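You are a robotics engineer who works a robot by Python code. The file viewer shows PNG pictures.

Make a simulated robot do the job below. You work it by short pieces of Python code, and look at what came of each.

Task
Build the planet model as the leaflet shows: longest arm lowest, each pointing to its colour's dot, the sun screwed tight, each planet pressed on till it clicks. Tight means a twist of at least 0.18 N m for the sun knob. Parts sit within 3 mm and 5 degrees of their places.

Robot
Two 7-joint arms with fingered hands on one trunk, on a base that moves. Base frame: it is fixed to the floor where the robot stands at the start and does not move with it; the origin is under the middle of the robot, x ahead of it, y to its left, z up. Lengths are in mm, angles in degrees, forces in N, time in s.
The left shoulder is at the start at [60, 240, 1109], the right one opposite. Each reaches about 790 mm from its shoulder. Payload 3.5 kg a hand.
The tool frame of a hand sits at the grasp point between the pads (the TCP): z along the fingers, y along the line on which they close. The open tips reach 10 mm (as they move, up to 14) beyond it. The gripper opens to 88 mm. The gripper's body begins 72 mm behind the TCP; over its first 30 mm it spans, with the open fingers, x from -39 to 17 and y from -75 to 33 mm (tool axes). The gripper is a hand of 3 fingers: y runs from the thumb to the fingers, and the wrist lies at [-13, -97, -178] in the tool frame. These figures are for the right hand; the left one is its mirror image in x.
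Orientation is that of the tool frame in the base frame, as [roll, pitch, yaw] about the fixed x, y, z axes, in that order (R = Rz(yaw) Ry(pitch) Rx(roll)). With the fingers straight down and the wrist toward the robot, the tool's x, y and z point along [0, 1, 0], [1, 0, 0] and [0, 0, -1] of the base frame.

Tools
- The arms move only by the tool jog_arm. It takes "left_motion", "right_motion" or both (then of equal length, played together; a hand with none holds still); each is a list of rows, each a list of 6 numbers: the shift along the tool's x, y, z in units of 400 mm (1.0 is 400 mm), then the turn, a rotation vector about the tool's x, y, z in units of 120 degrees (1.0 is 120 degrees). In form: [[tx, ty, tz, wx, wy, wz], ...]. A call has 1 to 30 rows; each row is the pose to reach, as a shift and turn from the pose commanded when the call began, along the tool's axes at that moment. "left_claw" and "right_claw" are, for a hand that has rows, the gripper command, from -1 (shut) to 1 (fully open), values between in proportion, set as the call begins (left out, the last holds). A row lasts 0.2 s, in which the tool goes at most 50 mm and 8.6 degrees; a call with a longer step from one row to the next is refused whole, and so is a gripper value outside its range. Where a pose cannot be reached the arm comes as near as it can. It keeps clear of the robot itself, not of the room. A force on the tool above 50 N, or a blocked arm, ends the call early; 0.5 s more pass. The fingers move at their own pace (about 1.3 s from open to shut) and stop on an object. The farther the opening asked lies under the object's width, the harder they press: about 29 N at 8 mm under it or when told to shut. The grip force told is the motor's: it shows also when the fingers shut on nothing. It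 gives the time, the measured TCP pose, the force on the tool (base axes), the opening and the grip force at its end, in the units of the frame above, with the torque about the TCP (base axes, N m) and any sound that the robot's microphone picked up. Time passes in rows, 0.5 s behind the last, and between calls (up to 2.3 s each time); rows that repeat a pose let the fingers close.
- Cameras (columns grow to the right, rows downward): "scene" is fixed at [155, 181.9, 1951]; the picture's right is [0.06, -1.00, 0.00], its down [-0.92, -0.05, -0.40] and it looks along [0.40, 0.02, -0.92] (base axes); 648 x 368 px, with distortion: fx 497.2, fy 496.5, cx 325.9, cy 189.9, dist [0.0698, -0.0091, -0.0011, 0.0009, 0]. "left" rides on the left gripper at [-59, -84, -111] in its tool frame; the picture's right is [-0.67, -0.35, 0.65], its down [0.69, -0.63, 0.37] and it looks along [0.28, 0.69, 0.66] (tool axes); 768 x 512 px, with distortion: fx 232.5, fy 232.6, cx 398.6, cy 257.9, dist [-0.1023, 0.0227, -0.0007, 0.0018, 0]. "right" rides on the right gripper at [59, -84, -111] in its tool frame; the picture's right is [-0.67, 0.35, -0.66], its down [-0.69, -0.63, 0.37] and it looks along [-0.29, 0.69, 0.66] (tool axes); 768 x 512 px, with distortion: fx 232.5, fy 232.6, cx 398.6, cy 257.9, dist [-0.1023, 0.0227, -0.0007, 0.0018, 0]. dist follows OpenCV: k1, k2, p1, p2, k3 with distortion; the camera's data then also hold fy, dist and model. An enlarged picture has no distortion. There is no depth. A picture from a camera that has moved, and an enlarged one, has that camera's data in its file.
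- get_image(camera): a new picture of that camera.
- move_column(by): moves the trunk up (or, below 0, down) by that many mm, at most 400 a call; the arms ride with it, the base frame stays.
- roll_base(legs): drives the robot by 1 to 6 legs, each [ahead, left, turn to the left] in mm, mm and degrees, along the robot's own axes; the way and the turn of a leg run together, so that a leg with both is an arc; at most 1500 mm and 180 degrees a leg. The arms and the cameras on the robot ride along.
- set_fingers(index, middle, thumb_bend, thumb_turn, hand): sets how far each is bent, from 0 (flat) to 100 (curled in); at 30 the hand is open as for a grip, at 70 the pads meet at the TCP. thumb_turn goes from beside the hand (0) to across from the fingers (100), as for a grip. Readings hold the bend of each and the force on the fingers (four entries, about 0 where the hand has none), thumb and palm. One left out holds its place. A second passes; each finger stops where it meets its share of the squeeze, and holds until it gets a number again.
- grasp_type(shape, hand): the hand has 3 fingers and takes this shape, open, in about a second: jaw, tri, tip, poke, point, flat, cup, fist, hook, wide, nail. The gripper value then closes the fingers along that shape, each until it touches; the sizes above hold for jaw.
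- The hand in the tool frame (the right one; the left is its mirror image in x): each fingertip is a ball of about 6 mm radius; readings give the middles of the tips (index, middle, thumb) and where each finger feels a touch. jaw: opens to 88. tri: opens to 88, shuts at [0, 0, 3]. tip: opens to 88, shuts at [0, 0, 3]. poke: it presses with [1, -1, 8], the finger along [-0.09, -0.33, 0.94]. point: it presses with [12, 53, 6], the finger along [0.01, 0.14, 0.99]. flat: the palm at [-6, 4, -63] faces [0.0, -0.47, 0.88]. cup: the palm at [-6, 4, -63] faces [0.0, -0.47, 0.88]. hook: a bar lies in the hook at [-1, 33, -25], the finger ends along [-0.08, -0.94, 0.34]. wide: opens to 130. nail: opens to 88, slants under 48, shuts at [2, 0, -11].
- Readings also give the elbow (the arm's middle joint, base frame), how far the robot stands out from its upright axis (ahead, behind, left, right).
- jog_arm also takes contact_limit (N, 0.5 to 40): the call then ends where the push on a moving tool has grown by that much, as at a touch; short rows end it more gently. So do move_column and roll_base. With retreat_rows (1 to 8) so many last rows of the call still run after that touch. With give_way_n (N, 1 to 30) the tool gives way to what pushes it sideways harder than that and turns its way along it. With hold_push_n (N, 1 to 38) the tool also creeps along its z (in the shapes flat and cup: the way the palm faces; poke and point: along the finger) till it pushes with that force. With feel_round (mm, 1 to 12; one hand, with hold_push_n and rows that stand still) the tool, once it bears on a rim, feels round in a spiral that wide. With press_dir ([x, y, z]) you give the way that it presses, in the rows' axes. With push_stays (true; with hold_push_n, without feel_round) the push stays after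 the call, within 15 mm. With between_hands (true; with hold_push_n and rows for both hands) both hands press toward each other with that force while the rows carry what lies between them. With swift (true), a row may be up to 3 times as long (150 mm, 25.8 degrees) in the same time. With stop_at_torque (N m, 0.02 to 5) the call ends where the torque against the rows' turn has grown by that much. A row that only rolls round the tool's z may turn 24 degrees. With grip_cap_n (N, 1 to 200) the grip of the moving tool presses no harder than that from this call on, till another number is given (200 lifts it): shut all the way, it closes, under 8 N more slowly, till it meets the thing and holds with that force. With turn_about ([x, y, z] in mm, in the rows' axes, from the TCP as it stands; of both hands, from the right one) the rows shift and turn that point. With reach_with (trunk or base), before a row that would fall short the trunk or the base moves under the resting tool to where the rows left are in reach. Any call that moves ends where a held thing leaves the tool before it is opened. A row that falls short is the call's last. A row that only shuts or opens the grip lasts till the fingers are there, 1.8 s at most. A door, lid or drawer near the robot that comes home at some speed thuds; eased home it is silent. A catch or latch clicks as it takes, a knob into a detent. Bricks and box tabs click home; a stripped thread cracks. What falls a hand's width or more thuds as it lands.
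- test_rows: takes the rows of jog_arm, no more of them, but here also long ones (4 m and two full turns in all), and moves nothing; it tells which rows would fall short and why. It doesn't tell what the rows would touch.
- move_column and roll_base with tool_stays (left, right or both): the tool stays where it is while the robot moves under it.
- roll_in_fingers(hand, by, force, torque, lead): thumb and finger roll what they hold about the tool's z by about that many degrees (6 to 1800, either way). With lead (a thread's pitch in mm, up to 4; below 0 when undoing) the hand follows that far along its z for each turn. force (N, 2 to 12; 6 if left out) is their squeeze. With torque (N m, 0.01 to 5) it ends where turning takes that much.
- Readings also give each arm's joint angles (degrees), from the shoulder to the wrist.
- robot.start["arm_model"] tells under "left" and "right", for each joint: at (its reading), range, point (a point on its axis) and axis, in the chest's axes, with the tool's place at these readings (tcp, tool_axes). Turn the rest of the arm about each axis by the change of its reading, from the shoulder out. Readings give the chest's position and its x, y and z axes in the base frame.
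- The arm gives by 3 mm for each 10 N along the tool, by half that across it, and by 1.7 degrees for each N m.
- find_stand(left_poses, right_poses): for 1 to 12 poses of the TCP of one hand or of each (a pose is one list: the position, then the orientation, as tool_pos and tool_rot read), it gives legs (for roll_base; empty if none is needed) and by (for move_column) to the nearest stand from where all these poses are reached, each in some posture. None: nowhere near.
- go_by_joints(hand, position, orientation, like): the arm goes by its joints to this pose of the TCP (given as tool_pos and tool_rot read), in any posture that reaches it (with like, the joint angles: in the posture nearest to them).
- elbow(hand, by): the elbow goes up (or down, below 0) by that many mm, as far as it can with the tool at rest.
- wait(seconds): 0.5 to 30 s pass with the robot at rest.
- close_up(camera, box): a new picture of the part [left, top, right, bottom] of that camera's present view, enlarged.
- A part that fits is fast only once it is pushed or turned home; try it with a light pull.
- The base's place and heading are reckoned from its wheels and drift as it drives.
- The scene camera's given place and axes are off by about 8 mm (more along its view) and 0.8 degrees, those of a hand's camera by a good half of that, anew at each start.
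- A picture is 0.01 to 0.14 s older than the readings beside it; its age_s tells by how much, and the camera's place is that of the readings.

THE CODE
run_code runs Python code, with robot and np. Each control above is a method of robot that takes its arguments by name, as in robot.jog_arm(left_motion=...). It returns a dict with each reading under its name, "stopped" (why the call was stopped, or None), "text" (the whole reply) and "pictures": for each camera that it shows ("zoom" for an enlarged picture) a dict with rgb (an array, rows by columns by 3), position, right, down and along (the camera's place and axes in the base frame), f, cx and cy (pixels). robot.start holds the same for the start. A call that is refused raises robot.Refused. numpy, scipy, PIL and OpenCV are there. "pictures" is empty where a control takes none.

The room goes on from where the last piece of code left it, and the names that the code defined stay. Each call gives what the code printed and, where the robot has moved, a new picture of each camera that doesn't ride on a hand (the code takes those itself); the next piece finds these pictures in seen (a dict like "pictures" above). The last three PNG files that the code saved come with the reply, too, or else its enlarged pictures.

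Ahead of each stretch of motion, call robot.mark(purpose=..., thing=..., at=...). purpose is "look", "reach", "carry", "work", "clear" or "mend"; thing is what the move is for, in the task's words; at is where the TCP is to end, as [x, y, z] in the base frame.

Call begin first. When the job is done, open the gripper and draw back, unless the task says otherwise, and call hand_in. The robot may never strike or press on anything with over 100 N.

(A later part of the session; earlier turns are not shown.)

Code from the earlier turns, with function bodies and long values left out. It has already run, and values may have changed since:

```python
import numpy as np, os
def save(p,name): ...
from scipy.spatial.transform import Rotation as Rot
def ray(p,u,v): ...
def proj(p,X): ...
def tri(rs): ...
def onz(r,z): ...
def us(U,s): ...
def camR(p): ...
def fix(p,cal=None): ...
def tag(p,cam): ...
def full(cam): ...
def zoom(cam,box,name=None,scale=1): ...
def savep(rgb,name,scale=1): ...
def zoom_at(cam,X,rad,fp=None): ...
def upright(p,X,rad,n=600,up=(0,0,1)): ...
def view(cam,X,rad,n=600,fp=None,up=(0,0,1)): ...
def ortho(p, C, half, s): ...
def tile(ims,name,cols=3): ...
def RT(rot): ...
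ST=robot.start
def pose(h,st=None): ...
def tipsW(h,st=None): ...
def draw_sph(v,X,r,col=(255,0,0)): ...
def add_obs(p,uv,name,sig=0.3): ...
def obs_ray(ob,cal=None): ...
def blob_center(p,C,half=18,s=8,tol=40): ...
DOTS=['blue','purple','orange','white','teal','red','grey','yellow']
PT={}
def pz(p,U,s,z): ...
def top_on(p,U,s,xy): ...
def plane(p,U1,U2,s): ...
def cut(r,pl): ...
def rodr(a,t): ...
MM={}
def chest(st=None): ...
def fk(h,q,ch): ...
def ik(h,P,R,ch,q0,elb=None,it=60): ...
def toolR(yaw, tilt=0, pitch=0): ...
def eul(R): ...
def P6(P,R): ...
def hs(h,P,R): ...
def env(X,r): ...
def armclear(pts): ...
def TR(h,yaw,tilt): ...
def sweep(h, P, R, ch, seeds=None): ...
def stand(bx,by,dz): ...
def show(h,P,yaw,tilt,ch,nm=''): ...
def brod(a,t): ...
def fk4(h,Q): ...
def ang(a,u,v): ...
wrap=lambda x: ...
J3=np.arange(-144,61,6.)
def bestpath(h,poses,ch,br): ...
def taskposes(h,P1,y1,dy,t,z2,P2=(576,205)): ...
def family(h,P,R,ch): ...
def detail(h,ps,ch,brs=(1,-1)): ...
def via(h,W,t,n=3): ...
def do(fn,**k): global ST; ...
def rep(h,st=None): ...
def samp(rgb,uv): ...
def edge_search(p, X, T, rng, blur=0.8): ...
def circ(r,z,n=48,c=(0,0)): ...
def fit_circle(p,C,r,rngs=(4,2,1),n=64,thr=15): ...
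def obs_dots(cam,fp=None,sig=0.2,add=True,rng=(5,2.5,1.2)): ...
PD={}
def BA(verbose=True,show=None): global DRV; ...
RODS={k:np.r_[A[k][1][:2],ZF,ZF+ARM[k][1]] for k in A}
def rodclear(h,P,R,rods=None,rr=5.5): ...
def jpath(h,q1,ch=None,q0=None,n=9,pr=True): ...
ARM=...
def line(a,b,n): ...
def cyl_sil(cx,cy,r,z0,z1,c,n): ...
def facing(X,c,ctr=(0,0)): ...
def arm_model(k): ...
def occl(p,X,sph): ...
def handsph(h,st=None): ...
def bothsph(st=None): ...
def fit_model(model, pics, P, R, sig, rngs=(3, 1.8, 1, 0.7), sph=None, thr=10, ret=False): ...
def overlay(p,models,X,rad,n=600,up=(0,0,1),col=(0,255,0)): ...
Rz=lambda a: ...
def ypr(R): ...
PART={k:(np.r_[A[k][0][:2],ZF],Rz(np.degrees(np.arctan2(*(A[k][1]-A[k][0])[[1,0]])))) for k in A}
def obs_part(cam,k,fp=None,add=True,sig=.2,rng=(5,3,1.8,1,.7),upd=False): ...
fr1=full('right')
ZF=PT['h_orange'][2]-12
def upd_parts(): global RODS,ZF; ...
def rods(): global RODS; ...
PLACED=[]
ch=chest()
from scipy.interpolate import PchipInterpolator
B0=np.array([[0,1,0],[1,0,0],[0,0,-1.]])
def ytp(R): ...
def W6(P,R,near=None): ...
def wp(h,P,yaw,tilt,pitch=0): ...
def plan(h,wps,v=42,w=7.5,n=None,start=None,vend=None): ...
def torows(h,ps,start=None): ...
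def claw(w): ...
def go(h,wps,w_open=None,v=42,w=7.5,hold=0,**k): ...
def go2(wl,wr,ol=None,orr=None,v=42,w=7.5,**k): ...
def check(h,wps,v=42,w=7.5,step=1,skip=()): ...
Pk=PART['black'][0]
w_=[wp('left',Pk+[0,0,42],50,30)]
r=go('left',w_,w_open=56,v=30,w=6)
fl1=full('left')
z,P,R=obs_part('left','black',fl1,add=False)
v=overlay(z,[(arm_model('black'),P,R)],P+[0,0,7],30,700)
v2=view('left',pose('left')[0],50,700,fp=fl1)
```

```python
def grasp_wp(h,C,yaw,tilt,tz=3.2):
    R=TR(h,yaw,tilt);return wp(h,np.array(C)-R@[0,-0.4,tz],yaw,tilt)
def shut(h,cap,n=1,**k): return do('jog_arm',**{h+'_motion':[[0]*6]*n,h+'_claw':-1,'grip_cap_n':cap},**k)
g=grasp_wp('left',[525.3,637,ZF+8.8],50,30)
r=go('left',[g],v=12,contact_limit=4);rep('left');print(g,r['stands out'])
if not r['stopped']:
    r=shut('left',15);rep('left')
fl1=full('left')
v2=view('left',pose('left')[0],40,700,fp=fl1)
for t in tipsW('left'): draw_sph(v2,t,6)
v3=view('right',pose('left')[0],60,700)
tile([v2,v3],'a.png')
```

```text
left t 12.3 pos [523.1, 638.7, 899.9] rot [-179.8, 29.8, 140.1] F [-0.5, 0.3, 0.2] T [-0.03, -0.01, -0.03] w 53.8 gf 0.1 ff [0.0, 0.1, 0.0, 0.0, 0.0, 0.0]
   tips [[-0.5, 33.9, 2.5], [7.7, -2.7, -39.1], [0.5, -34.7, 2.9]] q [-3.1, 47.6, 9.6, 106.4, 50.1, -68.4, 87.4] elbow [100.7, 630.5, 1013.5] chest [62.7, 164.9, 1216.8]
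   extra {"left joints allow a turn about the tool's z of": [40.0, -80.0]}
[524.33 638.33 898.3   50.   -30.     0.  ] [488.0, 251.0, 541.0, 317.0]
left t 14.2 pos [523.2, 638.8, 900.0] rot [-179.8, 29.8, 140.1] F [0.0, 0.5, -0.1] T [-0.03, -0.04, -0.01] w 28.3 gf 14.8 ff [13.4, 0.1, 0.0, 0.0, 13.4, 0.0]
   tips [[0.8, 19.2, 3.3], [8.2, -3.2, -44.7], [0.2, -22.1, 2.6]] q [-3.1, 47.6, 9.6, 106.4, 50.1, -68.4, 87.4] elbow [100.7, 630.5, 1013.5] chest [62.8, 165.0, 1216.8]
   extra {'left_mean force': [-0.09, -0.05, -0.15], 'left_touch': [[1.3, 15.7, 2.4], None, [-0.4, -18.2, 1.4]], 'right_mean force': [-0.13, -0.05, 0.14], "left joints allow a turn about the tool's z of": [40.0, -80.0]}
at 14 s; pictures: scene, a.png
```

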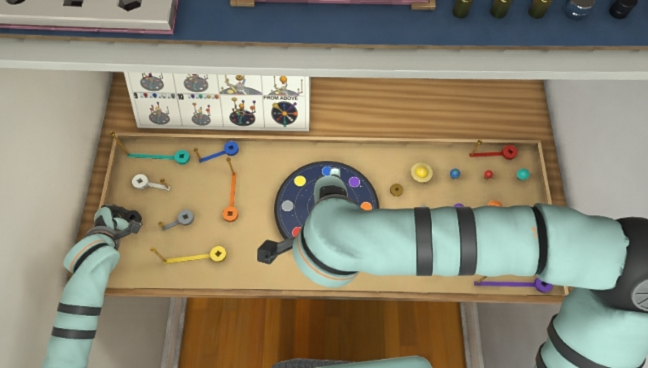

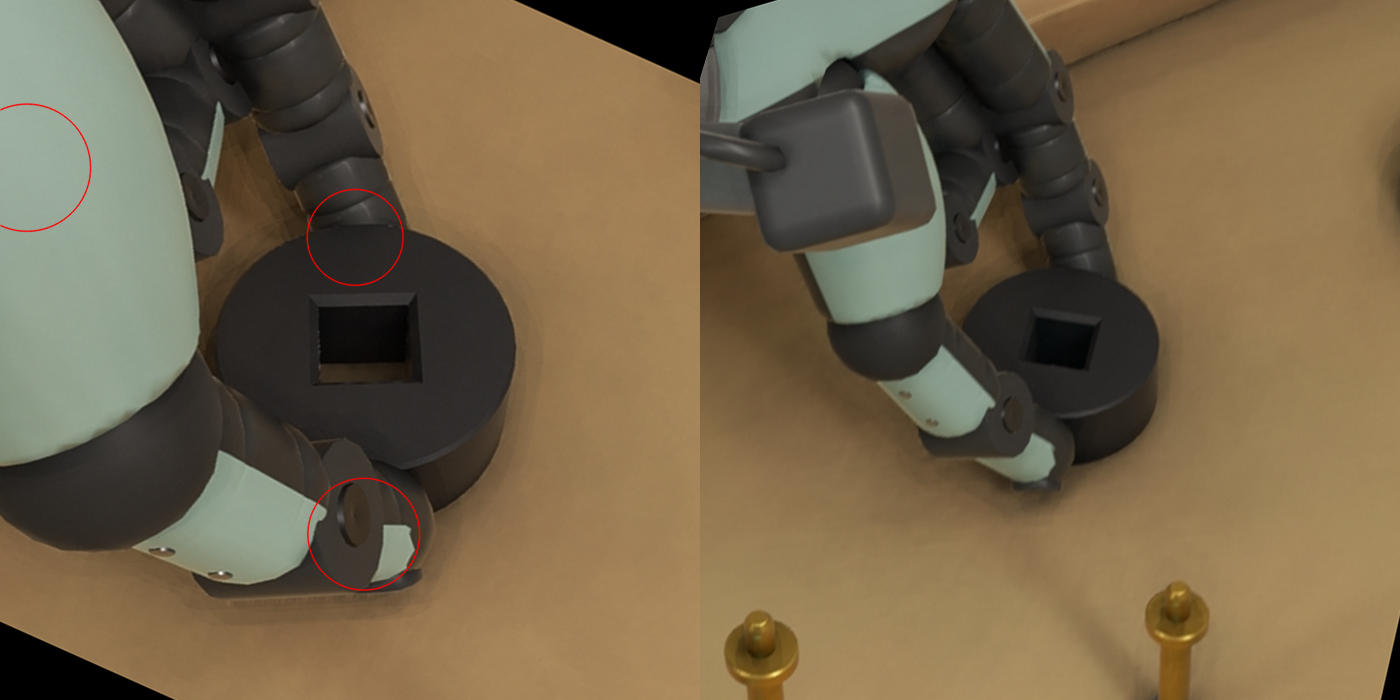

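```python
z,P,R=obs_part('left','black',fl1,add=False)
Pt,Rt=pose('left');print('in tool',Rt.T@(P+[0,0,10]-Pt))
GR={'left':(Rt.T@(P-Pt),Rt.T@R)}
def simjog(h,q0,ps,ch,Wt=np.ones(7),k=0,qn=None):
    q=np.array(q0,float);out=[]
    for P,R in ps:
        for _ in range(4):
            p,r,pts,axs=fk(h,q,ch)
            e=np.r_[P-p,200*Rot.from_matrix(R@r.T).as_rotvec()];J=np.r_[np.cross(axs,p-pts).T,200*axs.T]
            Ji=(J/Wt).T@np.linalg.inv((J/Wt)@J.T+25*np.eye(6));q=q+np.degrees(Ji@e)
        out.append((q.copy(),fk(h,q,ch)[2][3]))
    return out
ch=chest()
qa=[18.3,37.6,13.5,119.5,54.1,-138.7,142.6];qb=[-3.0,49.9,11.5,110.1,53.4,-72.9,90.5];qc=[-3.1,47.6,9.6,106.4,50.1,-68.4,87.4]
for a,b in((qa,qb),(qb,qc)):
    A0=fk('left',a,ch)[:2];B1=fk('left',b,ch)[:2]
    o=simjog('left',a,plan('left',[W6(*B1)],v=10,w=2,start=A0),ch);print(o[-1][0].round(1),o[-1][1].round(),b,fk('left',b,ch)[2][3].round())
print(fk('left',qc,ch)[0],pose('left')[0],fk('right',ST['right_joint angles'],ch)[0],pose('right')[0])
wr=[wp('right',[470,-20,1120],70,30),wp('right',[445,-230,1000],170,30),wp('right',[433,-268,930],175,30)]
for (P_,_),(q,E) in zip(plan('right',wr),simjog('right',ST['right_joint angles'],plan('right',wr),ch)): print(P_.round(),q.round(),E.round())
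```

```text
black left [525.36 638.52 886.73] 51.0 [(75, 50)] False
in tool [0.03 1.18 3.74]
[ -3.   49.8  11.6 110.1  53.4 -73.   90.4] [ 100.  638. 1024.] [-3.0, 49.9, 11.5, 110.1, 53.4, -72.9, 90.5] [ 100.  638. 1024.]
[ -3.1  47.7   9.6 106.4  50.1 -68.4  87.4] [  99.  630. 1014.] [-3.1, 47.6, 9.6, 106.4, 50.1, -68.4, 87.4] [  99.  630. 1014.]
[521.97 637.22 902.11] [523.2 638.8 900. ] [ 407.73  198.45 1286.5 ] [ 409.4  201.  1285.5]
[ 412.  193. 1279.] [ 141.   45.  -83.  112. -108.   98. -115.] [ 306. -114. 1478.]
[ 421.  171. 1262.] [ 134.   53.  -81.  119. -110.   91. -115.] [ 317. -158. 1454.]
[ 429.  149. 1244.] [ 127.   60.  -79.  125. -110.   82. -117.] [ 321. -201. 1426.]
[ 437.  128. 1228.] [ 119.   67.  -77.  127. -107.   74. -123.] [ 317. -239. 1396.]
[ 444.  106. 1211.] [ 111.   73.  -76.  128. -102.   65. -133.] [ 307. -270. 1369.]
[ 451.   85. 1195.] [ 104.   78.  -74.  127.  -93.   58. -147.] [ 296. -292. 1346.]
[ 457.   64. 1179.] [  97.   80.  -73.  123.  -82.   56. -164.] [ 288. -306. 1327.]
[ 462.   44. 1164.] [  92.   81.  -72.  118.  -71.   57. -183.] [ 284. -314. 1311.]
[ 466.   23. 1149.] [  87.   81.  -71.  113.  -64.   63. -200.] [ 286. -317. 1297.]
[ 469.    3. 1135.] [  84.   79.  -71.  107.  -61.   71. -215.] [ 291. -316. 1286.]
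[ 470.  -16. 1123.] [  83.   78.  -72.  102.  -61.   79. -229.] [ 297. -314. 1279.]
[ 470.  -34. 1111.] [  82.   76.  -74.   98.  -62.   87. -241.] [ 303. -310. 1273.]
[ 470.  -50. 1103.] [  82.   74.  -75.   93.  -65.   95. -252.] [ 311. -305. 1270.]
[ 469.  -64. 1095.] [  83.   73.  -77.   90.  -68.  103. -262.] [ 319. -298. 1268.]
[ 468.  -78. 1089.] [  84.   71.  -80.   87.  -72.  111. -273.] [ 326. -291. 1268.]
[ 467.  -90. 1084.] [  86.   69.  -82.   84.  -76.  118. -284.] [ 333. -284. 1269.]
[ 466. -102. 1078.] [  87.   67.  -85.   82.  -81.  124. -294.] [ 340. -277. 1272.]
[ 464. -115. 1073.] [  89.   66.  -89.   81.  -86.  130. -304.] [ 345. -271. 1275.]
[ 463. -127. 1068.] [  91.   65.  -93.   81.  -90.  134. -314.] [ 349. -266. 1280.]
[ 461. -139. 1062.] [  93.   65.  -97.   81.  -95.  137. -324.] [ 351. -261. 1285.]
[ 459. -153. 1056.] [  95.   64. -100.   82.  -99.  139. -332.] [ 352. -258. 1290.]
[ 457. -167. 1048.] [  96.   64. -104.   84. -103.  139. -339.] [ 352. -257. 1294.]
[ 454. -184. 1037.] [  97.   65. -107.   86. -106.  138. -345.] [ 350. -259. 1297.]
[ 450. -204. 1023.] [  97.   66. -109.   89. -110.  135. -350.] [ 347. -263. 1296.]
[ 445. -232.  998.] [  95.   67. -112.   92. -113.  131. -353.] [ 341. -272. 1290.]
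[ 439. -252.  963.] [  90.   68. -112.   91. -115.  125. -353.] [ 338. -279. 1272.]
[ 434. -264.  938.] [  87.   67. -112.   90. -116.  121. -352.] [ 337. -282. 1258.]
[ 433. -268.  930.] [  86.   67. -112.   90. -116.  120. -352.] [ 337. -283. 1253.]
at 14 s; pictures: 144_zoom.png
```

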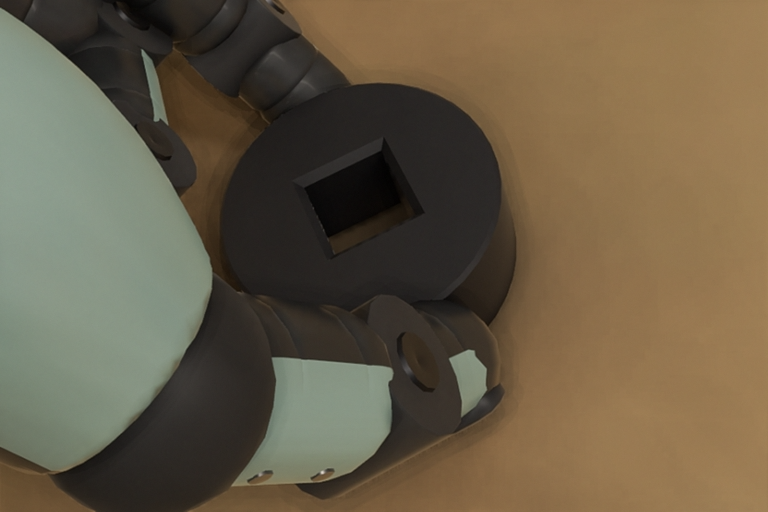

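```python
fr1=full('right');zr_=zoom_at('right',P+[0,0,7],35,fr1);sph=bothsph()
for pics,sg in(([z],[5,5,10,.01,.01,5]),([z],[5,5,10,5,5,5]),([zr_],[5,5,.01,.01,.01,5]),([z,zr_],[5,5,10,.01,.01,5])):
    P2,R2,info,sd=fit_model(arm_model('black'),pics,P,R,sg,sph=sph)
    print(P2,ypr(R2),info,sd,'tool',Rt.T@(P2+[0,0,10]-Pt))
zo=zoom_at('left',PART['white'][0]+[0,-30,15],60,fl1);
for k in('white','grey','teal'):
    P0,R0=PART[k];L,top=ARM[k];zo=zoom_at('left',P0+R0@[L/2,0,top/3],max(L,top)*.65+22,fl1)
    print(k,P0,fit_model(arm_model(k),[zo],P0,R0,[5,5,10,.01,.01,5],rngs=(5,3,2,1,.7),sph=sph)[::2])
P2,R2,info,sd=fit_model(arm_model('black'),[z],P,R,[5,5,10,.01,.01,5],sph=sph)
tile([overlay(z,[(arm_model('black'),P2,R2)],P2+[0,0,7],25,700),overlay(zr_,[(arm_model('black'),P2,R2)],P2+[0,0,7],25,700)],'a.png')
```

```text
[524.38 637.51 888.58] [50.83 -0.   -0.  ] [(79, 76)] [0.21 0.2  0.37 0.01 0.01 1.19] tool [-0.81 -0.23  2.1 ]
[524.36 637.51 888.6 ] [50.87  0.12 -0.11] [(79, 76)] [0.29 0.25 0.42 0.64 0.73 1.21] tool [-0.79 -0.24  2.07]
[525.53 639.48 886.73] [50.86 -0.   -0.  ] [(72, 60)] [0.05 0.06 0.01 0.01 0.01 0.81] tool [0.45 2.03 3.5 ]
[524.3  637.41 888.95] [50.91 -0.   -0.  ] [(76, 68), (75, 44)] [0.09 0.14 0.21 0.01 0.01 0.74] tool [-0.98 -0.36  1.78]
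white [615.15 640.19 886.73] (array([617.08, 641.18, 887.22]), [(141, 120)])
grey [533.75 520.62 886.73] (array([534.05, 520.6 , 888.05]), [(169, 126)])
teal [685.49 555.44 886.73] (array([686.76, 555.57, 887.94]), [(182, 141)])
at 14 s; pictures: a.png
```

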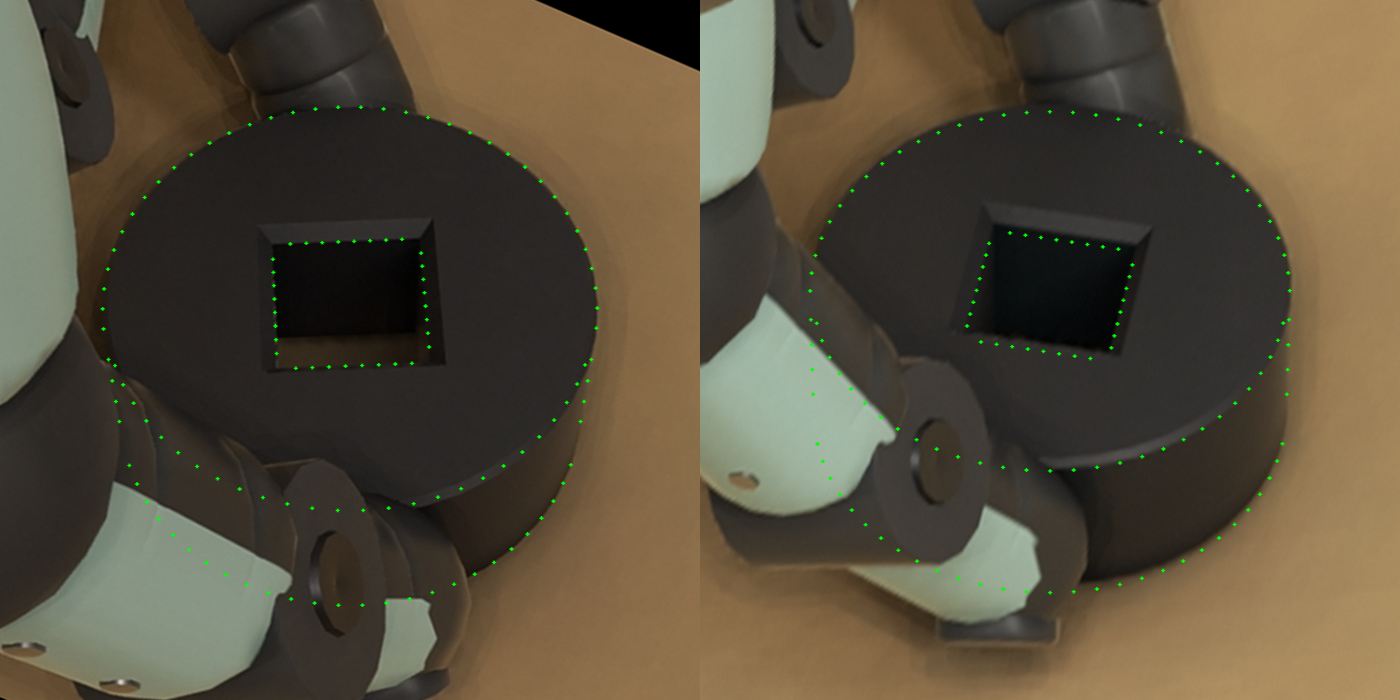

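```python
GR['left']=(Rt.T@(P2-Pt),Rt.T@R2)
def sim(h,wps,q0=None,start=None,step=2,v=42,w=7.5,pr=True,n=None,skip=()):
    ch=chest();ps=plan(h,wps,v,w,start=start,n=n);q0=ST[h+'_joint angles'] if q0 is None else q0
    dense=[];prev=start or pose(h)
    for P,R in ps:
        dense+=[((P+prev[0])/2,Rot.from_matrix([prev[1],R]).mean().as_matrix()),(P,R)];prev=(P,R)
    o=simjog(h,q0,dense,ch)[1::2];rg=MM[h]['rg'];worst=[999]*4;rc={}
    for i,((P,R),(q,E)) in enumerate(zip(ps,o)):
        pts=fk(h,q,ch)[2];X,r=hs(h,P,R);ac=armclear(pts)-15;jm=np.minimum(q-rg[:,0],rg[:,1]-q).min();he=env(X,r)[:,[0,1,3]].min()
        worst=np.minimum(worst,[ac,jm,he,abs(q[5])])
        for k,c in rodclear(h,P,R,{a:b for a,b in RODS.items() if a not in skip}).items(): rc[k]=min(rc.get(k,(99,)),c)
        if pr and (i%step==0 or i==len(ps)-1): print('  ',P.round(),round(ytp(R)[0]),q.round(),E.round(),round(ac),round(jm))
    if pr: print(len(ps),'rows; arm,joint,hand,J6',worst.round(),rc)
    return o[-1][0],ps[-1],worst
Pp=PART['purple'][0]
wr=[wp('right',[450,-60,1130],-90,15),wp('right',Pp+[0,10,110],-175,30),wp('right',Pp+[0,0,42],-185,30)]
q,e,_=sim('right',wr,skip=())
print('carry')
wr2=[wp('right',Pp+[0,0,12],175,30)];q,e,_=sim('right',wr2,q,e,pr=False)
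wr3=[wp('right',Pp+[0,5,75],172,30),wp('right',[480,-40,985],85,30),wp('right',[560,170,1065],45,30),wp('right',[574,203,1062],40,30)];q,e,_=sim('right',wr3,q,e,skip=('purple',))
q,e,_=sim('right',[wp('right',[574,203,935],40,30)],q,e,skip=('purple',))
wl=[wp('left',Pt+[0,-5,45],49,30),wp('left',[545,430,1050],25,30),wp('left',[574,203,1065],2,30)];q,e,_=sim('left',wl)
q,e,_=sim('left',[wp('left',[574,203,922],2,30)],q,e)
```

```text
[ 411.  193. 1281.] -2 [ 143.   44.  -85.  110. -108.  102. -113.] [ 302. -103. 1483.] 157 27
   [ 422.  148. 1256.] -17 [ 141.   48.  -88.  117. -111.  105. -101.] [ 303. -127. 1478.] 150 27
   [ 431.  105. 1230.] -31 [ 140.   52.  -92.  122. -114.  109.  -89.] [ 304. -149. 1470.] 137 22
   [ 439.   63. 1205.] -45 [ 137.   55.  -96.  126. -117.  112.  -77.] [ 307. -167. 1459.] 118 18
   [ 445.   22. 1181.] -60 [ 135.   58. -101.  129. -120.  116.  -67.] [ 310. -184. 1447.] 101 15
   [ 448.  -18. 1157.] -74 [ 132.   60. -104.  131. -123.  119.  -56.] [ 315. -199. 1433.] 86 13
   [ 450.  -55. 1133.] -88 [ 128.   63. -108.  131. -125.  122.  -46.] [ 319. -214. 1417.] 71 13
   [ 449.  -92. 1112.] -102 [ 124.   65. -111.  130. -127.  125.  -36.] [ 321. -229. 1401.] 56 14
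   [ 446. -130. 1095.] -117 [ 121.   68. -114.  128. -129.  127.  -28.] [ 319. -245. 1386.] 40 16
   [ 442. -166. 1080.] -131 [ 117.   70. -116.  125. -130.  129.  -20.] [ 316. -259. 1371.] 26 19
   [ 438. -201. 1062.] -145 [ 112.   72. -117.  119. -130.  131.  -13.] [ 314. -272. 1354.] 13 25
   [ 435. -231. 1037.] -159 [ 106.   73. -117.  112. -128.  131.   -7.] [ 316. -281. 1332.] 4 30
   [ 433. -255. 1000.] -174 [  97.   72. -114.  102. -123.  129.   -0.] [ 322. -287. 1301.] -3 33
   [ 433. -265.  938.] 176 [  85.   68. -110.   92. -119.  123.    7.] [ 334. -286. 1255.] -2 37
   [ 433. -266.  929.] 175 [  84.   67. -109.   90. -118.  122.    7.] [ 336. -285. 1248.] -1 38
28 rows; arm,joint,hand,J6 [ -3.  13.  57. 102.] {}
carry
   [ 433. -266.  913.] 175 [  82.   66. -108.   88. -118.  120.    9.] [ 339. -282. 1236.] 2 39
   [ 434. -250.  968.] 166 [  88.   69. -108.   89. -114.  128.    9.] [ 333. -285. 1265.] -1 36
   [ 439. -219.  973.] 151 [  85.   67. -102.   84. -107.  131.   19.] [ 339. -281. 1254.] 3 33
   [ 446. -185.  975.] 137 [  81.   65.  -95.   80. -100.  129.   33.] [ 342. -279. 1238.] 5 35
   [ 454. -149.  976.] 122 [ 76.  65. -86.  78. -92. 124.  50.] [ 340. -281. 1222.] 3 40
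   [ 463. -109.  978.] 107 [ 71.  64. -78.  80. -84. 113.  71.] [ 335. -285. 1207.] -1 51
   [474. -65. 982.] 92 [ 67.  64. -71.  84. -78. 100.  93.] [ 330. -289. 1194.] -4 60
   [489. -10. 994.] 78 [ 65.  63. -65.  90. -75.  84. 117.] [ 331. -286. 1186.] -2 54
   [ 515.   59. 1029.] 64 [ 69.  58. -63.  93. -77.  71. 144.] [ 351. -266. 1191.] 17 28
   [ 544.  131. 1059.] 51 [ 76.  51. -65.  93. -85.  61. 170.] [ 379. -229. 1203.] 53 2
   [ 570.  194. 1063.] 41 [ 81.  43. -68.  89. -95.  53. 191.] [ 402. -182. 1210.] 99 -19
   [ 574.  203. 1062.] 40 [ 82.  41. -69.  88. -96.  53. 194.] [ 405. -175. 1210.] 100 -22
22 rows; arm,joint,hand,J6 [ -5. -22.  57.  53.] {}
   [ 574.  203. 1049.] 40 [ 81.  41. -69.  87. -96.  51. 194.] [ 405. -175. 1203.] 106 -22
   [574. 203. 971.] 40 [ 73.  37. -72.  83. -98.  45. 191.] [ 399. -168. 1158.] 113 -19
   [574. 203. 935.] 40 [ 70.  35. -73.  80. -98.  42. 188.] [ 395. -162. 1138.] 106 -16
5 rows; arm,joint,hand,J6 [106. -22. 140.  42.] {}
   [523. 638. 914.] 50 [ -3.  49.  10. 107.  52. -70.  88.] [ 101.  634. 1019.] 38 37
   [526. 602. 986.] 45 [  0.  55.  12. 116.  63. -81.  94.] [ 117.  655. 1048.] 18 28
   [ 534.  528. 1025.] 36 [  9.  58.   6. 123.  70. -89. 100.] [ 154.  660. 1062.] 15 21
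   [ 543.  448. 1047.] 27 [ 21.  57.  -4. 126.  74. -95. 105.] [ 205.  649. 1069.] 28 18
   [ 553.  365. 1057.] 18 [ 33.  51. -15. 126.  74. -99. 107.] [ 261.  617. 1066.] 62 18
   [ 563.  282. 1063.] 10 [  43.   43.  -25.  121.   73. -101.  107.] [ 312.  569. 1064.] 92 23
   [ 573.  212. 1065.] 3 [  50.   34.  -30.  114.   71. -100.  104.] [ 346.  521. 1066.] 89 30
   [ 574.  203. 1065.] 2 [  51.   33.  -31.  113.   71. -100.  103.] [ 350.  514. 1067.] 90 31
14 rows; arm,joint,hand,J6 [15. 18. 69. 70.] {'grey': (37, 16), 'yellow': (38, 13)}
   [ 574.  203. 1054.] 2 [ 50.  32. -32. 113.  69. -98. 102.] [ 345.  514. 1060.] 83 31
   [574. 203. 986.] 2 [ 42.  30. -34. 110.  58. -88.  95.] [ 316.  514. 1025.] 53 34
   [574. 203. 930.] 2 [ 37.  29. -37. 105.  50. -78.  89.] [ 295.  512. 1003.] 42 39
   [574. 203. 922.] 2 [ 36.  29. -38. 105.  49. -77.  89.] [ 292.  511. 1001.] 41 39
6 rows; arm,joint,hand,J6 [ 41.  31. 148.  77.] {}
at 14 s; pictures: none, as the robot has not moved
```

```python
def tcp_for(h,Ppart,yawpart,near):
    # tool pose that puts the held part at Ppart, level, with this yaw
    t,Rg=GR[h];Rt=Rz(yawpart)@Rg.T;return W6(np.array(Ppart)-Rt@t,Rt,near)
BY=np.degrees(np.arctan2(*(PT['dot_blue']-PT['dot_teal'])[[1,0]]));print('base yaw',BY)
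tip=PT['tip'];g=tcp_for('left',tip+[0,0,10],BY,0);print(g)
wl=[wp('left',Pt+[3,-5,40],50,30),wp('left',[555,540,975],45,30),wp('left',[565,380,1055],25,30),np.r_[g[:3]+[0,25,10],g[3:]],g]
q,e,_=sim('left',wl,step=3)
wr=[wp('right',[436,30,1180],-32,8)]
q,e,_=sim('right',wr,step=4)
c=e[0]+e[1]@[59,-84,-111];d=e[1].T@(tip-c);print('post in right cam',np.array([[-0.67,0.35,-0.66],[-0.69,-0.63,0.37],[-0.29,0.69,0.66]])@d)
```

```text
base yaw 2.598997817666031
[ 574.44  204.96 1062.78    1.87  -29.8     0.2 ]
   [524. 638. 914.] 50 [ -3.  49.  10. 107.  52. -70.  88.] [ 101.  634. 1019.] 38 37
   [554. 547. 972.] 45 [  9.  49.   3. 117.  55. -89. 102.] [ 157.  629. 1021.] 46 27
   [ 562.  438. 1033.] 33 [  24.   48.   -6.  124.   66. -104.  110.] [ 226.  614. 1034.] 64 20
   [ 570.  321. 1065.] 14 [  39.   41.  -16.  121.   74. -106.  105.] [ 296.  571. 1048.] 81 23
   [ 574.  213. 1067.] 2 [  49.   30.  -26.  113.   72. -104.  100.] [ 343.  506. 1052.] 75 31
   [ 574.  205. 1063.] 2 [  49.   29.  -27.  113.   70. -104.  101.] [ 344.  500. 1049.] 72 31
14 rows; arm,joint,hand,J6 [31. 20. 69. 70.] {'grey': (27, 16), 'yellow': (38, 13), 'white': (33, 15)}
   [ 411.  190. 1279.] -2 [ 142.   44.  -85.  111. -108.  101. -113.] [ 302. -107. 1482.] 158 28
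   [ 431.   60. 1198.] -26 [ 134.   62.  -93.  133. -120.  103.  -88.] [ 300. -204. 1445.] 82 11
   [ 436.   30. 1180.] -32 [ 132.   66.  -96.  137. -123.  103.  -83.] [ 296. -224. 1433.] 62 7
7 rows; arm,joint,hand,J6 [ 62.   7. 107. 101.] {}
post in right cam [-239.4   -62.16  219.1 ]
at 14 s; pictures: none, as the robot has not moved
```

```python
wr=[wp('right',[470,10,1150],-28,8)]
q,e,wst=sim('right',wr,step=9)
robot.mark(purpose='carry',thing='black spacer',at=[574,205,922])
r=go2(wl,wr);rep('left');rep('right')
fl1=full('left');fr1=full('right');fs=full('scene')
savep(fl1['rgb'],'a.png')
tile([view('left',tip,45,600,fp=fl1),view('right',tip,45,600,fp=fr1),view('scene',tip,45,600,fp=fs)],'b.png')
```

```text
[ 413.  191. 1278.] -1 [ 142.   44.  -85.  111. -108.  101. -113.] [ 303. -107. 1481.] 156 28
   [ 470.   10. 1150.] -28 [ 125.   70. -100.  135. -130.   96.  -87.] [ 302. -245. 1407.] 41 9
8 rows; arm,joint,hand,J6 [ 41.   9. 106.  96.] {}
left t 18.2 pos [575.9, 204.9, 1062.5] rot [-179.6, 29.9, 91.8] F [0.4, 0.5, -0.1] T [0.0, -0.03, 0.03] w 28.0 gf 15.4 ff [13.9, 0.0, 0.0, 0.1, 13.9, 0.0]
   tips [[0.8, 19.2, 3.3], [8.0, -2.0, -48.7], [0.2, -20.9, 2.0]] q [49.1, 29.1, -27.2, 113.1, 70.6, -104.1, 101.1] elbow [348.4, 501.4, 1048.4] chest [62.9, 164.2, 1217.7]
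   extra {'left_touch': [[1.4, 15.9, 2.6], None, [1.3, -18.3, 1.6]], "left joints allow a turn about the tool's z of": [160.0, -50.0], "right joints allow a turn about the tool's z of": [270.0, -70.0]}
right t 18.2 pos [468.0, 10.1, 1150.7] rot [-179.9, -8.1, 62.1] F [0.0, -1.0, 0.4] T [-0.01, 0.0, 0.04] w 87.7 gf 0.1 ff [0.0, 0.0, 0.1, 0.0, 0.0, 0.0]
   tips [[4.3, 49.6, 2.1], [-8.8, 50.2, 3.1], [-0.9, -50.2, 1.0]] q [126.0, 70.2, -99.4, 136.3, -129.7, 96.6, -86.9] elbow [299.3, -246.3, 1410.7] chest [62.9, 164.2, 1217.7]
   extra {'left_touch': [[1.4, 15.9, 2.6], None, [1.3, -18.3, 1.6]], "left joints allow a turn about the tool's z of": [160.0, -50.0], "right joints allow a turn about the tool's z of": [270.0, -70.0]}
at 18 s; pictures: scene, a.png, b.png
```

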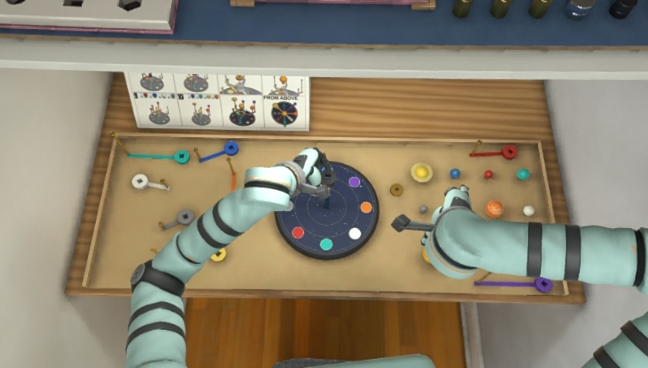

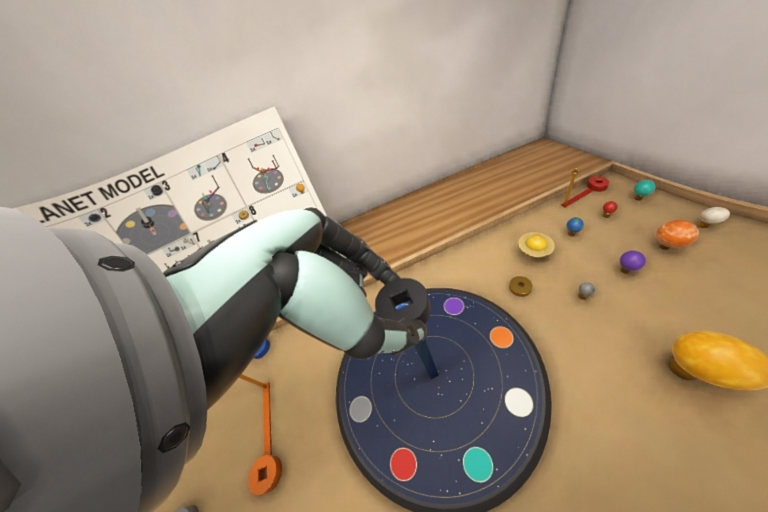

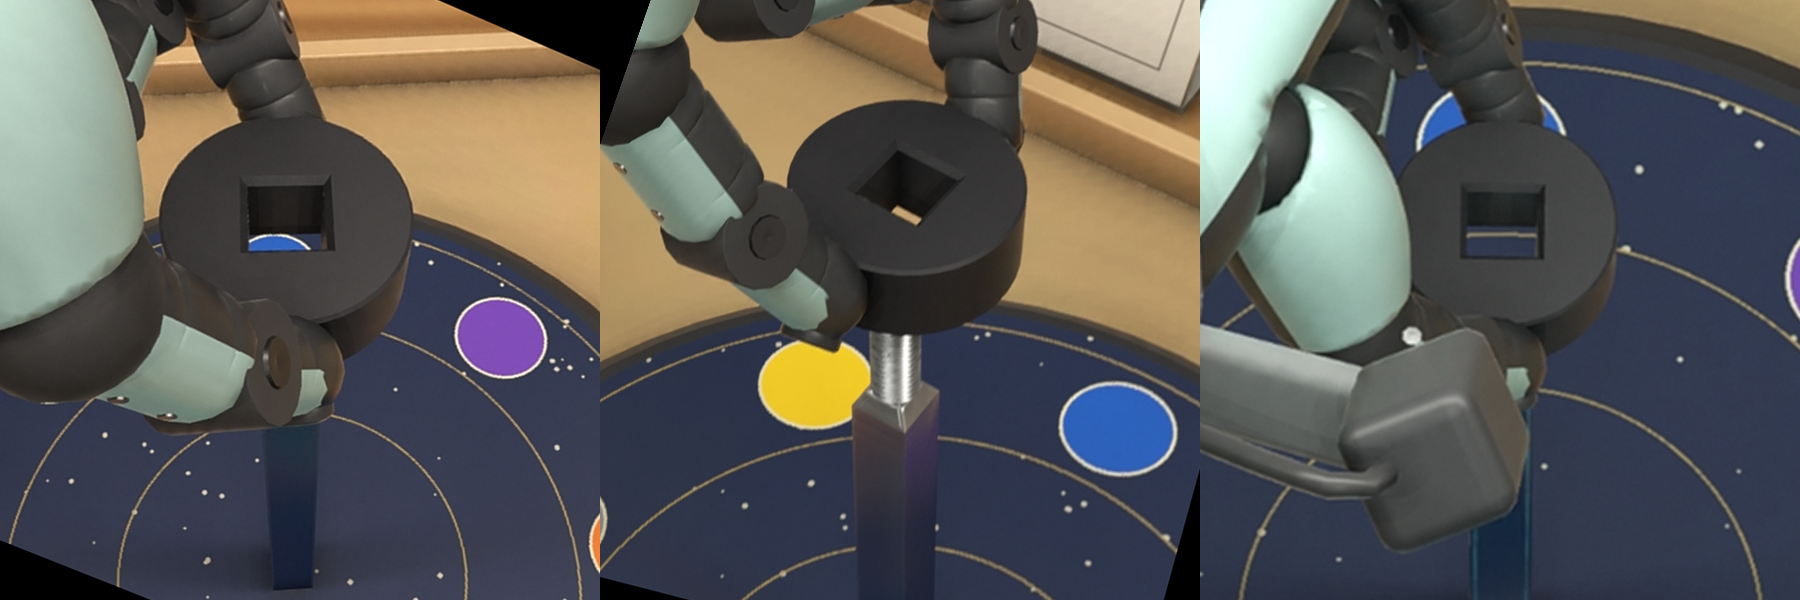

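```python
obs_dots('left',fl1);obs_dots('right',fr1);obs_dots('scene',fs,add=False)
SP=0.6
BA(show=['tip','dot_blue','dot_teal','h_orange'])
DA=dict(blue=0,yellow=45,grey=90,red=135,teal=180,white=225,orange=270,purple=315)
def base_from_PT():
    D=np.array([PT['dot_'+k] for k in DOTS]);C=D.mean(0);a=np.mean([wrap(np.degrees(np.arctan2(*(PT['dot_'+k]-C)[[1,0]]))-DA[k]) for k in DOTS])
    return C,a,np.linalg.norm(D-C,axis=1).mean()
BC,BY,RD=base_from_PT();print(BC,BY,RD,PT['tip']-BC)
TIPH=(PT['tip']-BC)[2];SQH=108.
def base_model(zmin=2,thread=True,dots=True):
    def m(c):
        E=[]
        if dots:
            for k,a in DA.items(): X,T=circ(13.2,0,20,(RD*np.cos(np.radians(a)),RD*np.sin(np.radians(a))));E.append((X,T,1.))
        cs=np.array([[5,5],[5,-5],[-5,5],[-5,-5]])*.975;an=np.arctan2(cs[:,1]-c[1],cs[:,0]-c[0]);an=wrap(np.degrees(an-np.arctan2(-c[1],-c[0])))
        if zmin<SQH-8:
            for i in(an.argmin(),an.argmax()): E.append(line([*cs[i],zmin],[*cs[i],SQH-4],20)+(1.,))
        if thread: E+=cyl_sil(0,0,4,max(SQH+4,zmin),TIPH-2,c,8)
        return E
    return m
def reg(cam,fp=None,zmin=2,rngs=(4,2,1,.7),pr=True,mask=None):
    fp=fix(fp or full(cam));z=zoom_at(cam,BC+[0,0,25],125,fp);sp=bothsph()
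    if mask is not None: sp=(np.r_[sp[0],mask[0]],np.r_[sp[1],mask[1]])
    sg=[4,4,2,.15,.15,2] if cam!='scene' else [4,4,.5,.05,.05,2]
    Pb,Rb,info,sd=fit_model(base_model(zmin),[z],BC,Rz(BY),sg,rngs=rngs,sph=sp)
    if pr: print('reg',cam,'d',Pb-BC,'axis top d',Pb+Rb@[0,0,TIPH]-BC-[0,0,TIPH],(ypr(Rb)-[BY,0,0]),info,sd[:3])
    Rd=Rz(BY)@Rb.T
    def adj(p):
        q=dict(p);q['position']=BC+Rd@(p['position']-Pb)
        for k in('right','down','along'): q[k]=Rd@p[k]
        return q
    return adj,fp,z,(Pb,Rb)
def held(h,st=None):
    P,R=pose(h,st);return P+R@GR[h][0],R@GR[h][1]
def measure(h,k,cams=('left','right','scene'),zmin=2,name='a.png',sig=(3,3,3,4,4,4)):
    P,R=held(h);pics=[];L,top=ARM.get(k,(0,14));ims=[];sp=bothsph()
    for cam in cams:
        adj,fp,zb_,_=reg(cam,zmin=zmin,mask=(np.array([P+[0,0,6]]),np.array([20.])))
        pics.append(adj(zoom_at(cam,P+[0,0,3],32,fp)))
        if k in ARM: pics.append(adj(zoom_at(cam,P+R@[L*.8,0,top*.45],max(L*.4,top*.6)+10,fp)))
    P2,R2,info,sd=fit_model(arm_model(k),pics,P,R,list(sig),rngs=(4,2.5,1.5,1,.7),sph=sp)
    tgt=BY+DA.get(k,0)
    print(k,'offset from axis',(P2-BC)[:2],'bottom above base',round(P2[2]-BC[2],2),'yaw err',wrap(ypr(R2)[0]-tgt).round(2),'tilt',ypr(R2)[1:],info,'sd',sd)
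    st=2 if k in ARM else 1
    tile([overlay(p,[(arm_model(k),P2,R2),(base_model(zmin,dots=False),BC,Rz(BY))],P2,30,500) for p in pics[::st]],name)
    return P2,R2
P2,R2=measure('left','black')
for c in('left','right','scene'): measure('left','black',cams=(c,),name='b.png')
```

```text
left dots {'purple': [-2.5, 2.0], 'orange': [-2.4, 2.1], 'white': [-2.3, 2.2], 'teal': [-2.2, 2.1], 'red': [-2.1, 2.0], 'grey': [-2.0, 1.9]}
right dots {'blue': [0.4, 0.6], 'purple': [0.2, 0.3], 'orange': [-0.2, 0.2], 'white': [-0.6, 0.4], 'teal': [-0.7, 0.8], 'red': [-0.5, 1.1], 'grey': [-0.1, 1.2], 'yellow': [0.3, 1.0]}
scene dots {'purple': [-0.1, 0.0], 'orange': [0.0, 0.1], 'white': [0.0, 0.0], 'teal': [0.1, 0.0], 'red': [0.1, -0.0]}
scene [ 0.24  0.5  -0.18] [-9.62 -3.22 -5.7 ] sd [0.14 0.12 0.08] [2.45 2.71 1.4 ]
left [ 0.22 -0.07  0.12] [3.25 0.49 1.77] sd [0.09 0.09 0.08] [0.48 0.48 0.81]
right [-0.43 -0.1   0.02] [ 2.93 -0.95 -6.79] sd [0.1  0.09 0.08] [0.53 0.53 0.89]
drive [-1.26 -1.85] 0.03 cost 33 123 dot dia 178.37
pose rms 0.059 0.46 fixed [1.06 0.28 1.4  1.02 0.52 1.57]
tip [ 572.68  203.84 1042.4 ] [0.78 0.5  0.99] [0.   0.01 0.03]
dot_blue [662.   207.82 910.55] [0.83 0.5  1.12] [0.03 0.06 0.02 0.03 0.07 0.07]
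dot_teal [483.8  200.18 910.53] [0.64 0.48 1.11] [0.05 0.02 0.02 0.07 0.01 0.07]
h_orange [547.43 421.94 899.69] [0.6  0.46 1.07] [0.03 0.04 0.47 0.02 0.14]
[572.9  204.   910.53] 2.4558100871022646 89.14775217581878 [ -0.22  -0.16 131.86]
reg left d [-0.59  1.05 -0.65] axis top d [-0.62  0.88 -0.65] [-0.01 -0.01 -0.07] [(156, 141)] [0.12 0.1  0.37]
reg right d [ 0.23 -0.29  1.1 ] axis top d [ 0.14 -0.29  1.1 ] [-0.02 -0.04 -0.  ] [(189, 165)] [0.17 0.15 0.4 ]
reg scene d [-0.02  0.1  -0.01] axis top d [-0.02  0.09 -0.01] [ 0.01 -0.   -0.  ] [(115, 105)] [0.24 0.16 0.48]
black offset from axis [2.6  0.03] bottom above base 140.02 yaw err -1.38 tilt [ 0.02 -1.01] [(84, 73), (101, 88), (39, 28)] sd [0.1  0.07 0.09 0.32 0.38 0.75]
reg left d [-0.59  1.05 -0.65] axis top d [-0.62  0.89 -0.65] [-0.01 -0.01 -0.07] [(155, 141)] [0.12 0.1  0.37]
black offset from axis [2.77 0.  ] bottom above base 139.72 yaw err -1.02 tilt [ 0.07 -0.83] [(82, 71)] sd [0.37 0.12 0.43 0.71 0.59 1.16]
reg right d [ 0.23 -0.29  1.1 ] axis top d [ 0.14 -0.29  1.1 ] [-0.02 -0.04 -0.  ] [(191, 165)] [0.17 0.15 0.4 ]
black offset from axis [ 2.61 -0.13] bottom above base 140.23 yaw err -1.46 tilt [-0.14 -0.8 ] [(102, 83)] sd [0.38 0.27 0.44 0.37 0.5  0.92]
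reg scene d [-0.02  0.1  -0.01] axis top d [-0.02  0.09 -0.01] [ 0.01 -0.   -0.  ] [(115, 105)] [0.24 0.16 0.48]
black offset from axis [ 2.66 -0.28] bottom above base 138.83 yaw err -1.59 tilt [0.95 0.57] [(39, 38)] sd [1.3  0.26 2.53 1.48 1.74 2.03]
at 18 s; pictures: a.png, b.png
```

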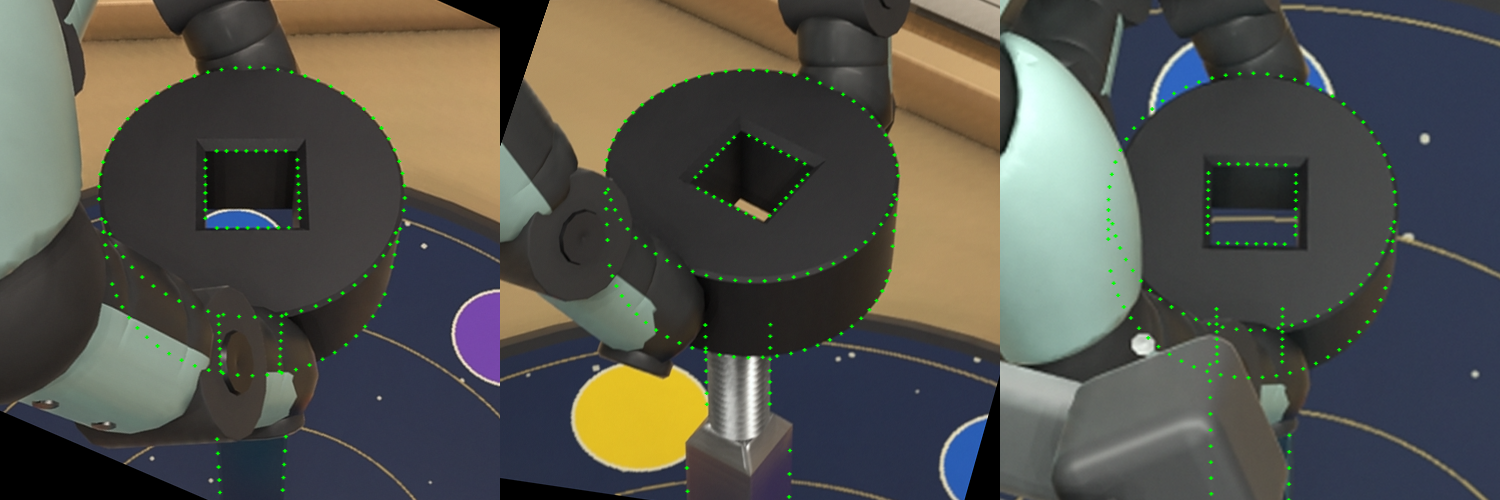

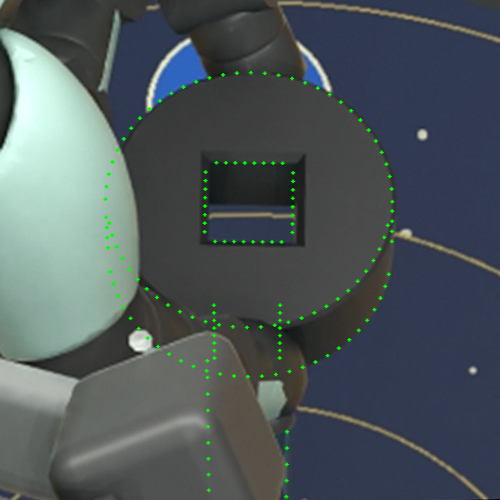

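```python
def corrected(h,k,P2,R2,zb,frac_tilt=1.):
    # tool waypoint that puts the part on the axis with its bottom zb above the base top
    Pt,Rt=pose(h);t=ypr(R2);tgt=BY+DA.get(k,0)
    Rg=Rz(tgt);Rd=Rg@R2.T
    rv=Rot.from_matrix(Rd).as_rotvec();rv[:2]*=frac_tilt;Rd=Rot.from_rotvec(rv).as_matrix()
    Ph=held(h)[0];Pn=Ph+(BC+[0,0,zb]-P2)
    return W6(Pn+Rd@(Pt-Ph),Rd@Rt,ytp(Rt)[0])
w1=corrected('left','black',P2,R2,135,.7);w2=corrected('left','black',P2,R2,80,.7);print(w1,w2)
robot.mark(purpose='carry',thing='black spacer',at=[573,205,922])
r=go('left',[w1,w2],v=10,w=2,contact_limit=5,give_way_n=2);rep('left')
P2,R2=measure('left','black',cams=('left','right'))
tile([view('left',tip,60,700),view('right',tip,70,700)],'b.png')
```

```text
[ 573.25  205.02 1057.46    3.18  -30.6     0.41] [ 573.25  205.02 1002.46    3.18  -30.6     0.41]
STOPPED: stopped in row 6 (left hand): the force on the tool changed by as much as was asked; the commanded pose now lies on the row's line, as far along as the tool got
left t 20.6 pos [572.5, 205.2, 1026.7] rot [-179.6, 30.4, 93.3] F [0.1, -0.3, -0.6] T [-0.01, 0.0, -0.02] w 28.0 gf 14.9 ff [14.1, 0.1, 0.0, 0.1, 14.5, 0.0]
   tips [[0.8, 19.2, 3.3], [8.0, -2.0, -48.7], [0.2, -20.9, 2.0]] q [44.4, 28.3, -29.0, 113.2, 64.1, -99.4, 99.4] elbow [328.9, 501.7, 1030.5] chest [62.9, 163.9, 1217.7]
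   extra {'left_touch': [[0.7, 16.4, 2.7], None, [0.8, -17.6, 2.6]], "left joints allow a turn about the tool's z of": [300.0, -50.0], 'stopped in row 6 (left hand)': "the force on the tool changed by as much as was asked; the commanded pose now lies on the row's line, as far along as the tool got"}
reg left d [0.91 0.74 0.25] axis top d [0.86 0.69 0.25] [-0.09 -0.02 -0.02] [(148, 133)] [0.11 0.1  0.31]
reg right d [ 0.26 -0.25  1.16] axis top d [ 0.16 -0.25  1.16] [-0.01 -0.04  0.  ] [(182, 164)] [0.17 0.16 0.41]
black offset from axis [ 0.22 -0.32] bottom above base 104.97 yaw err 0.97 tilt [-0.25 -0.69] [(81, 62), (98, 76)] sd [0.13 0.08 0.13 0.4  0.47 1.05]
at 21 s; pictures: scene, a.png, b.png
```

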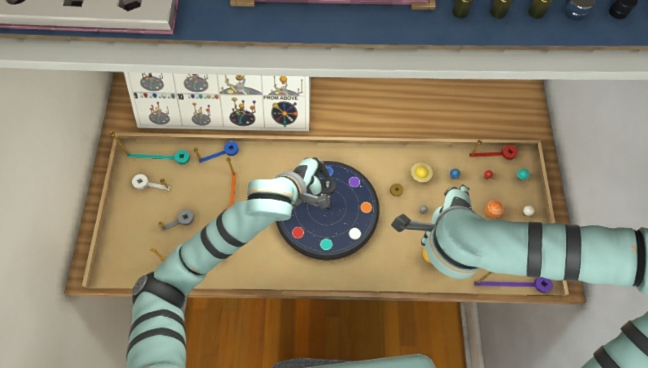

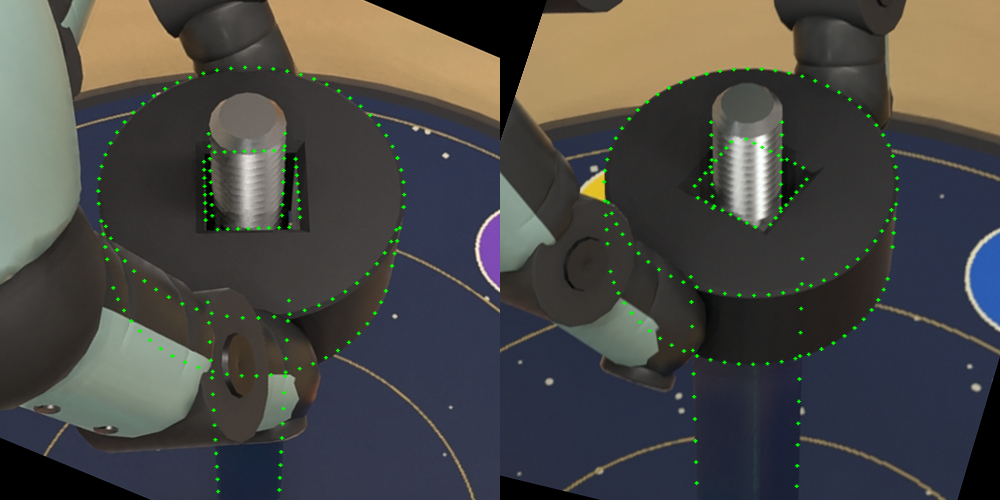

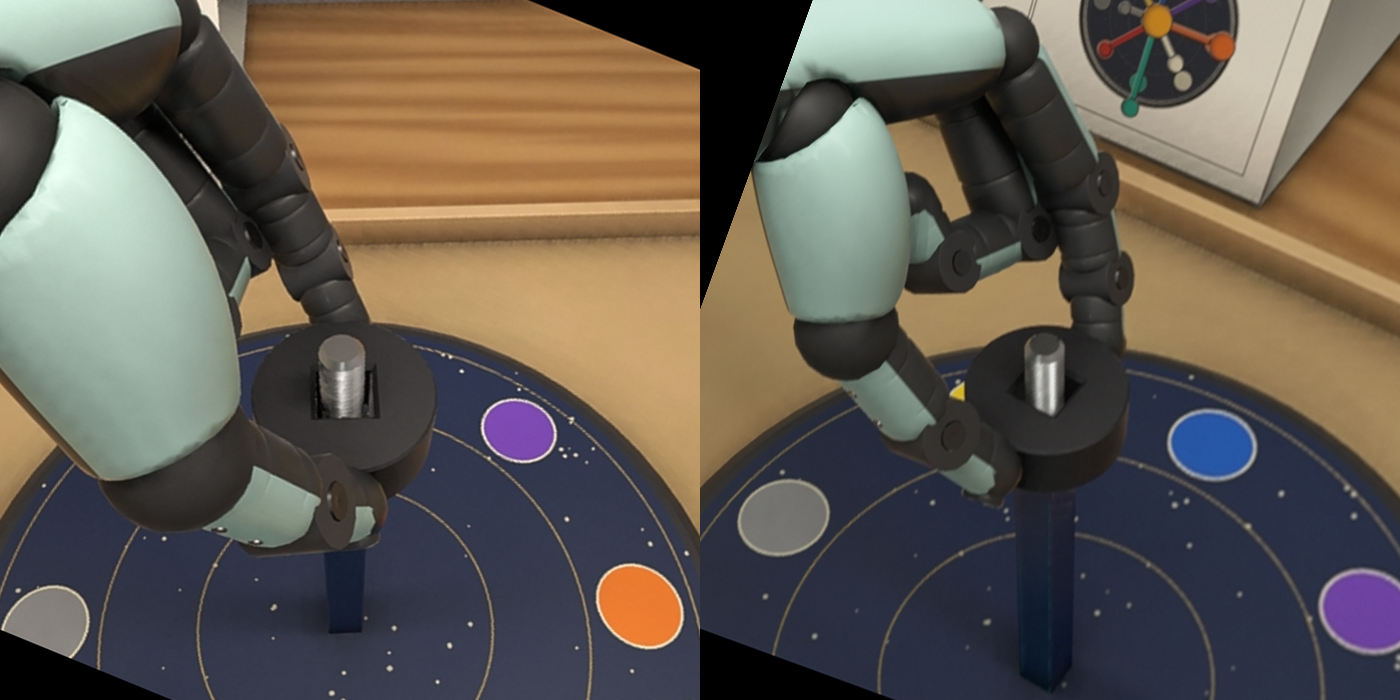

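```python
def down(h,d,**k):
    P,R=pose(h);return go(h,[W6(P-[0,0,d],R)],**k)
r=down('left',106.5,v=12,contact_limit=6,give_way_n=2);rep('left')
P2,R2=measure('left','black',cams=('left','right'),zmin=30)
tile([view('left',BC+[0,0,50],90,700),view('right',BC+[0,0,60],90,700)],'b.png')
```

```text
left t 25.3 pos [574.2, 205.6, 921.8] rot [-179.6, 30.4, 93.3] F [-0.7, 0.8, 1.8] T [0.0, -0.03, -0.01] w 27.8 gf 14.6 ff [14.0, 0.0, 0.0, 0.0, 13.8, 0.1]
   tips [[0.8, 19.2, 3.3], [8.0, -2.0, -48.7], [1.5, -22.7, 2.6]] q [34.0, 26.2, -34.2, 105.8, 48.1, -79.9, 87.7] elbow [285.3, 505.8, 987.1] chest [62.6, 164.3, 1217.7]
   extra {'left_touch': [[1.4, 15.7, 3.4], None, [1.8, -18.7, 1.9]], "left joints allow a turn about the tool's z of": [50.0, -70.0]}
reg left d [0.56 0.02 0.5 ] axis top d [0.45 0.08 0.5 ] [ 0.03 -0.05  0.02] [(147, 110)] [0.11 0.1  0.22]
reg right d [ 0.24 -0.18  1.02] axis top d [ 0.18 -0.18  1.02] [ 0.   -0.03  0.  ] [(148, 122)] [0.21 0.16 0.52]
black offset from axis [ 0.11 -0.32] bottom above base -0.32 yaw err 0.98 tilt [-1.79  0.29] [(55, 46), (79, 71)] sd [0.15 0.11 0.21 0.52 0.51 1.05]
at 25 s; pictures: scene, a.png, b.png
```

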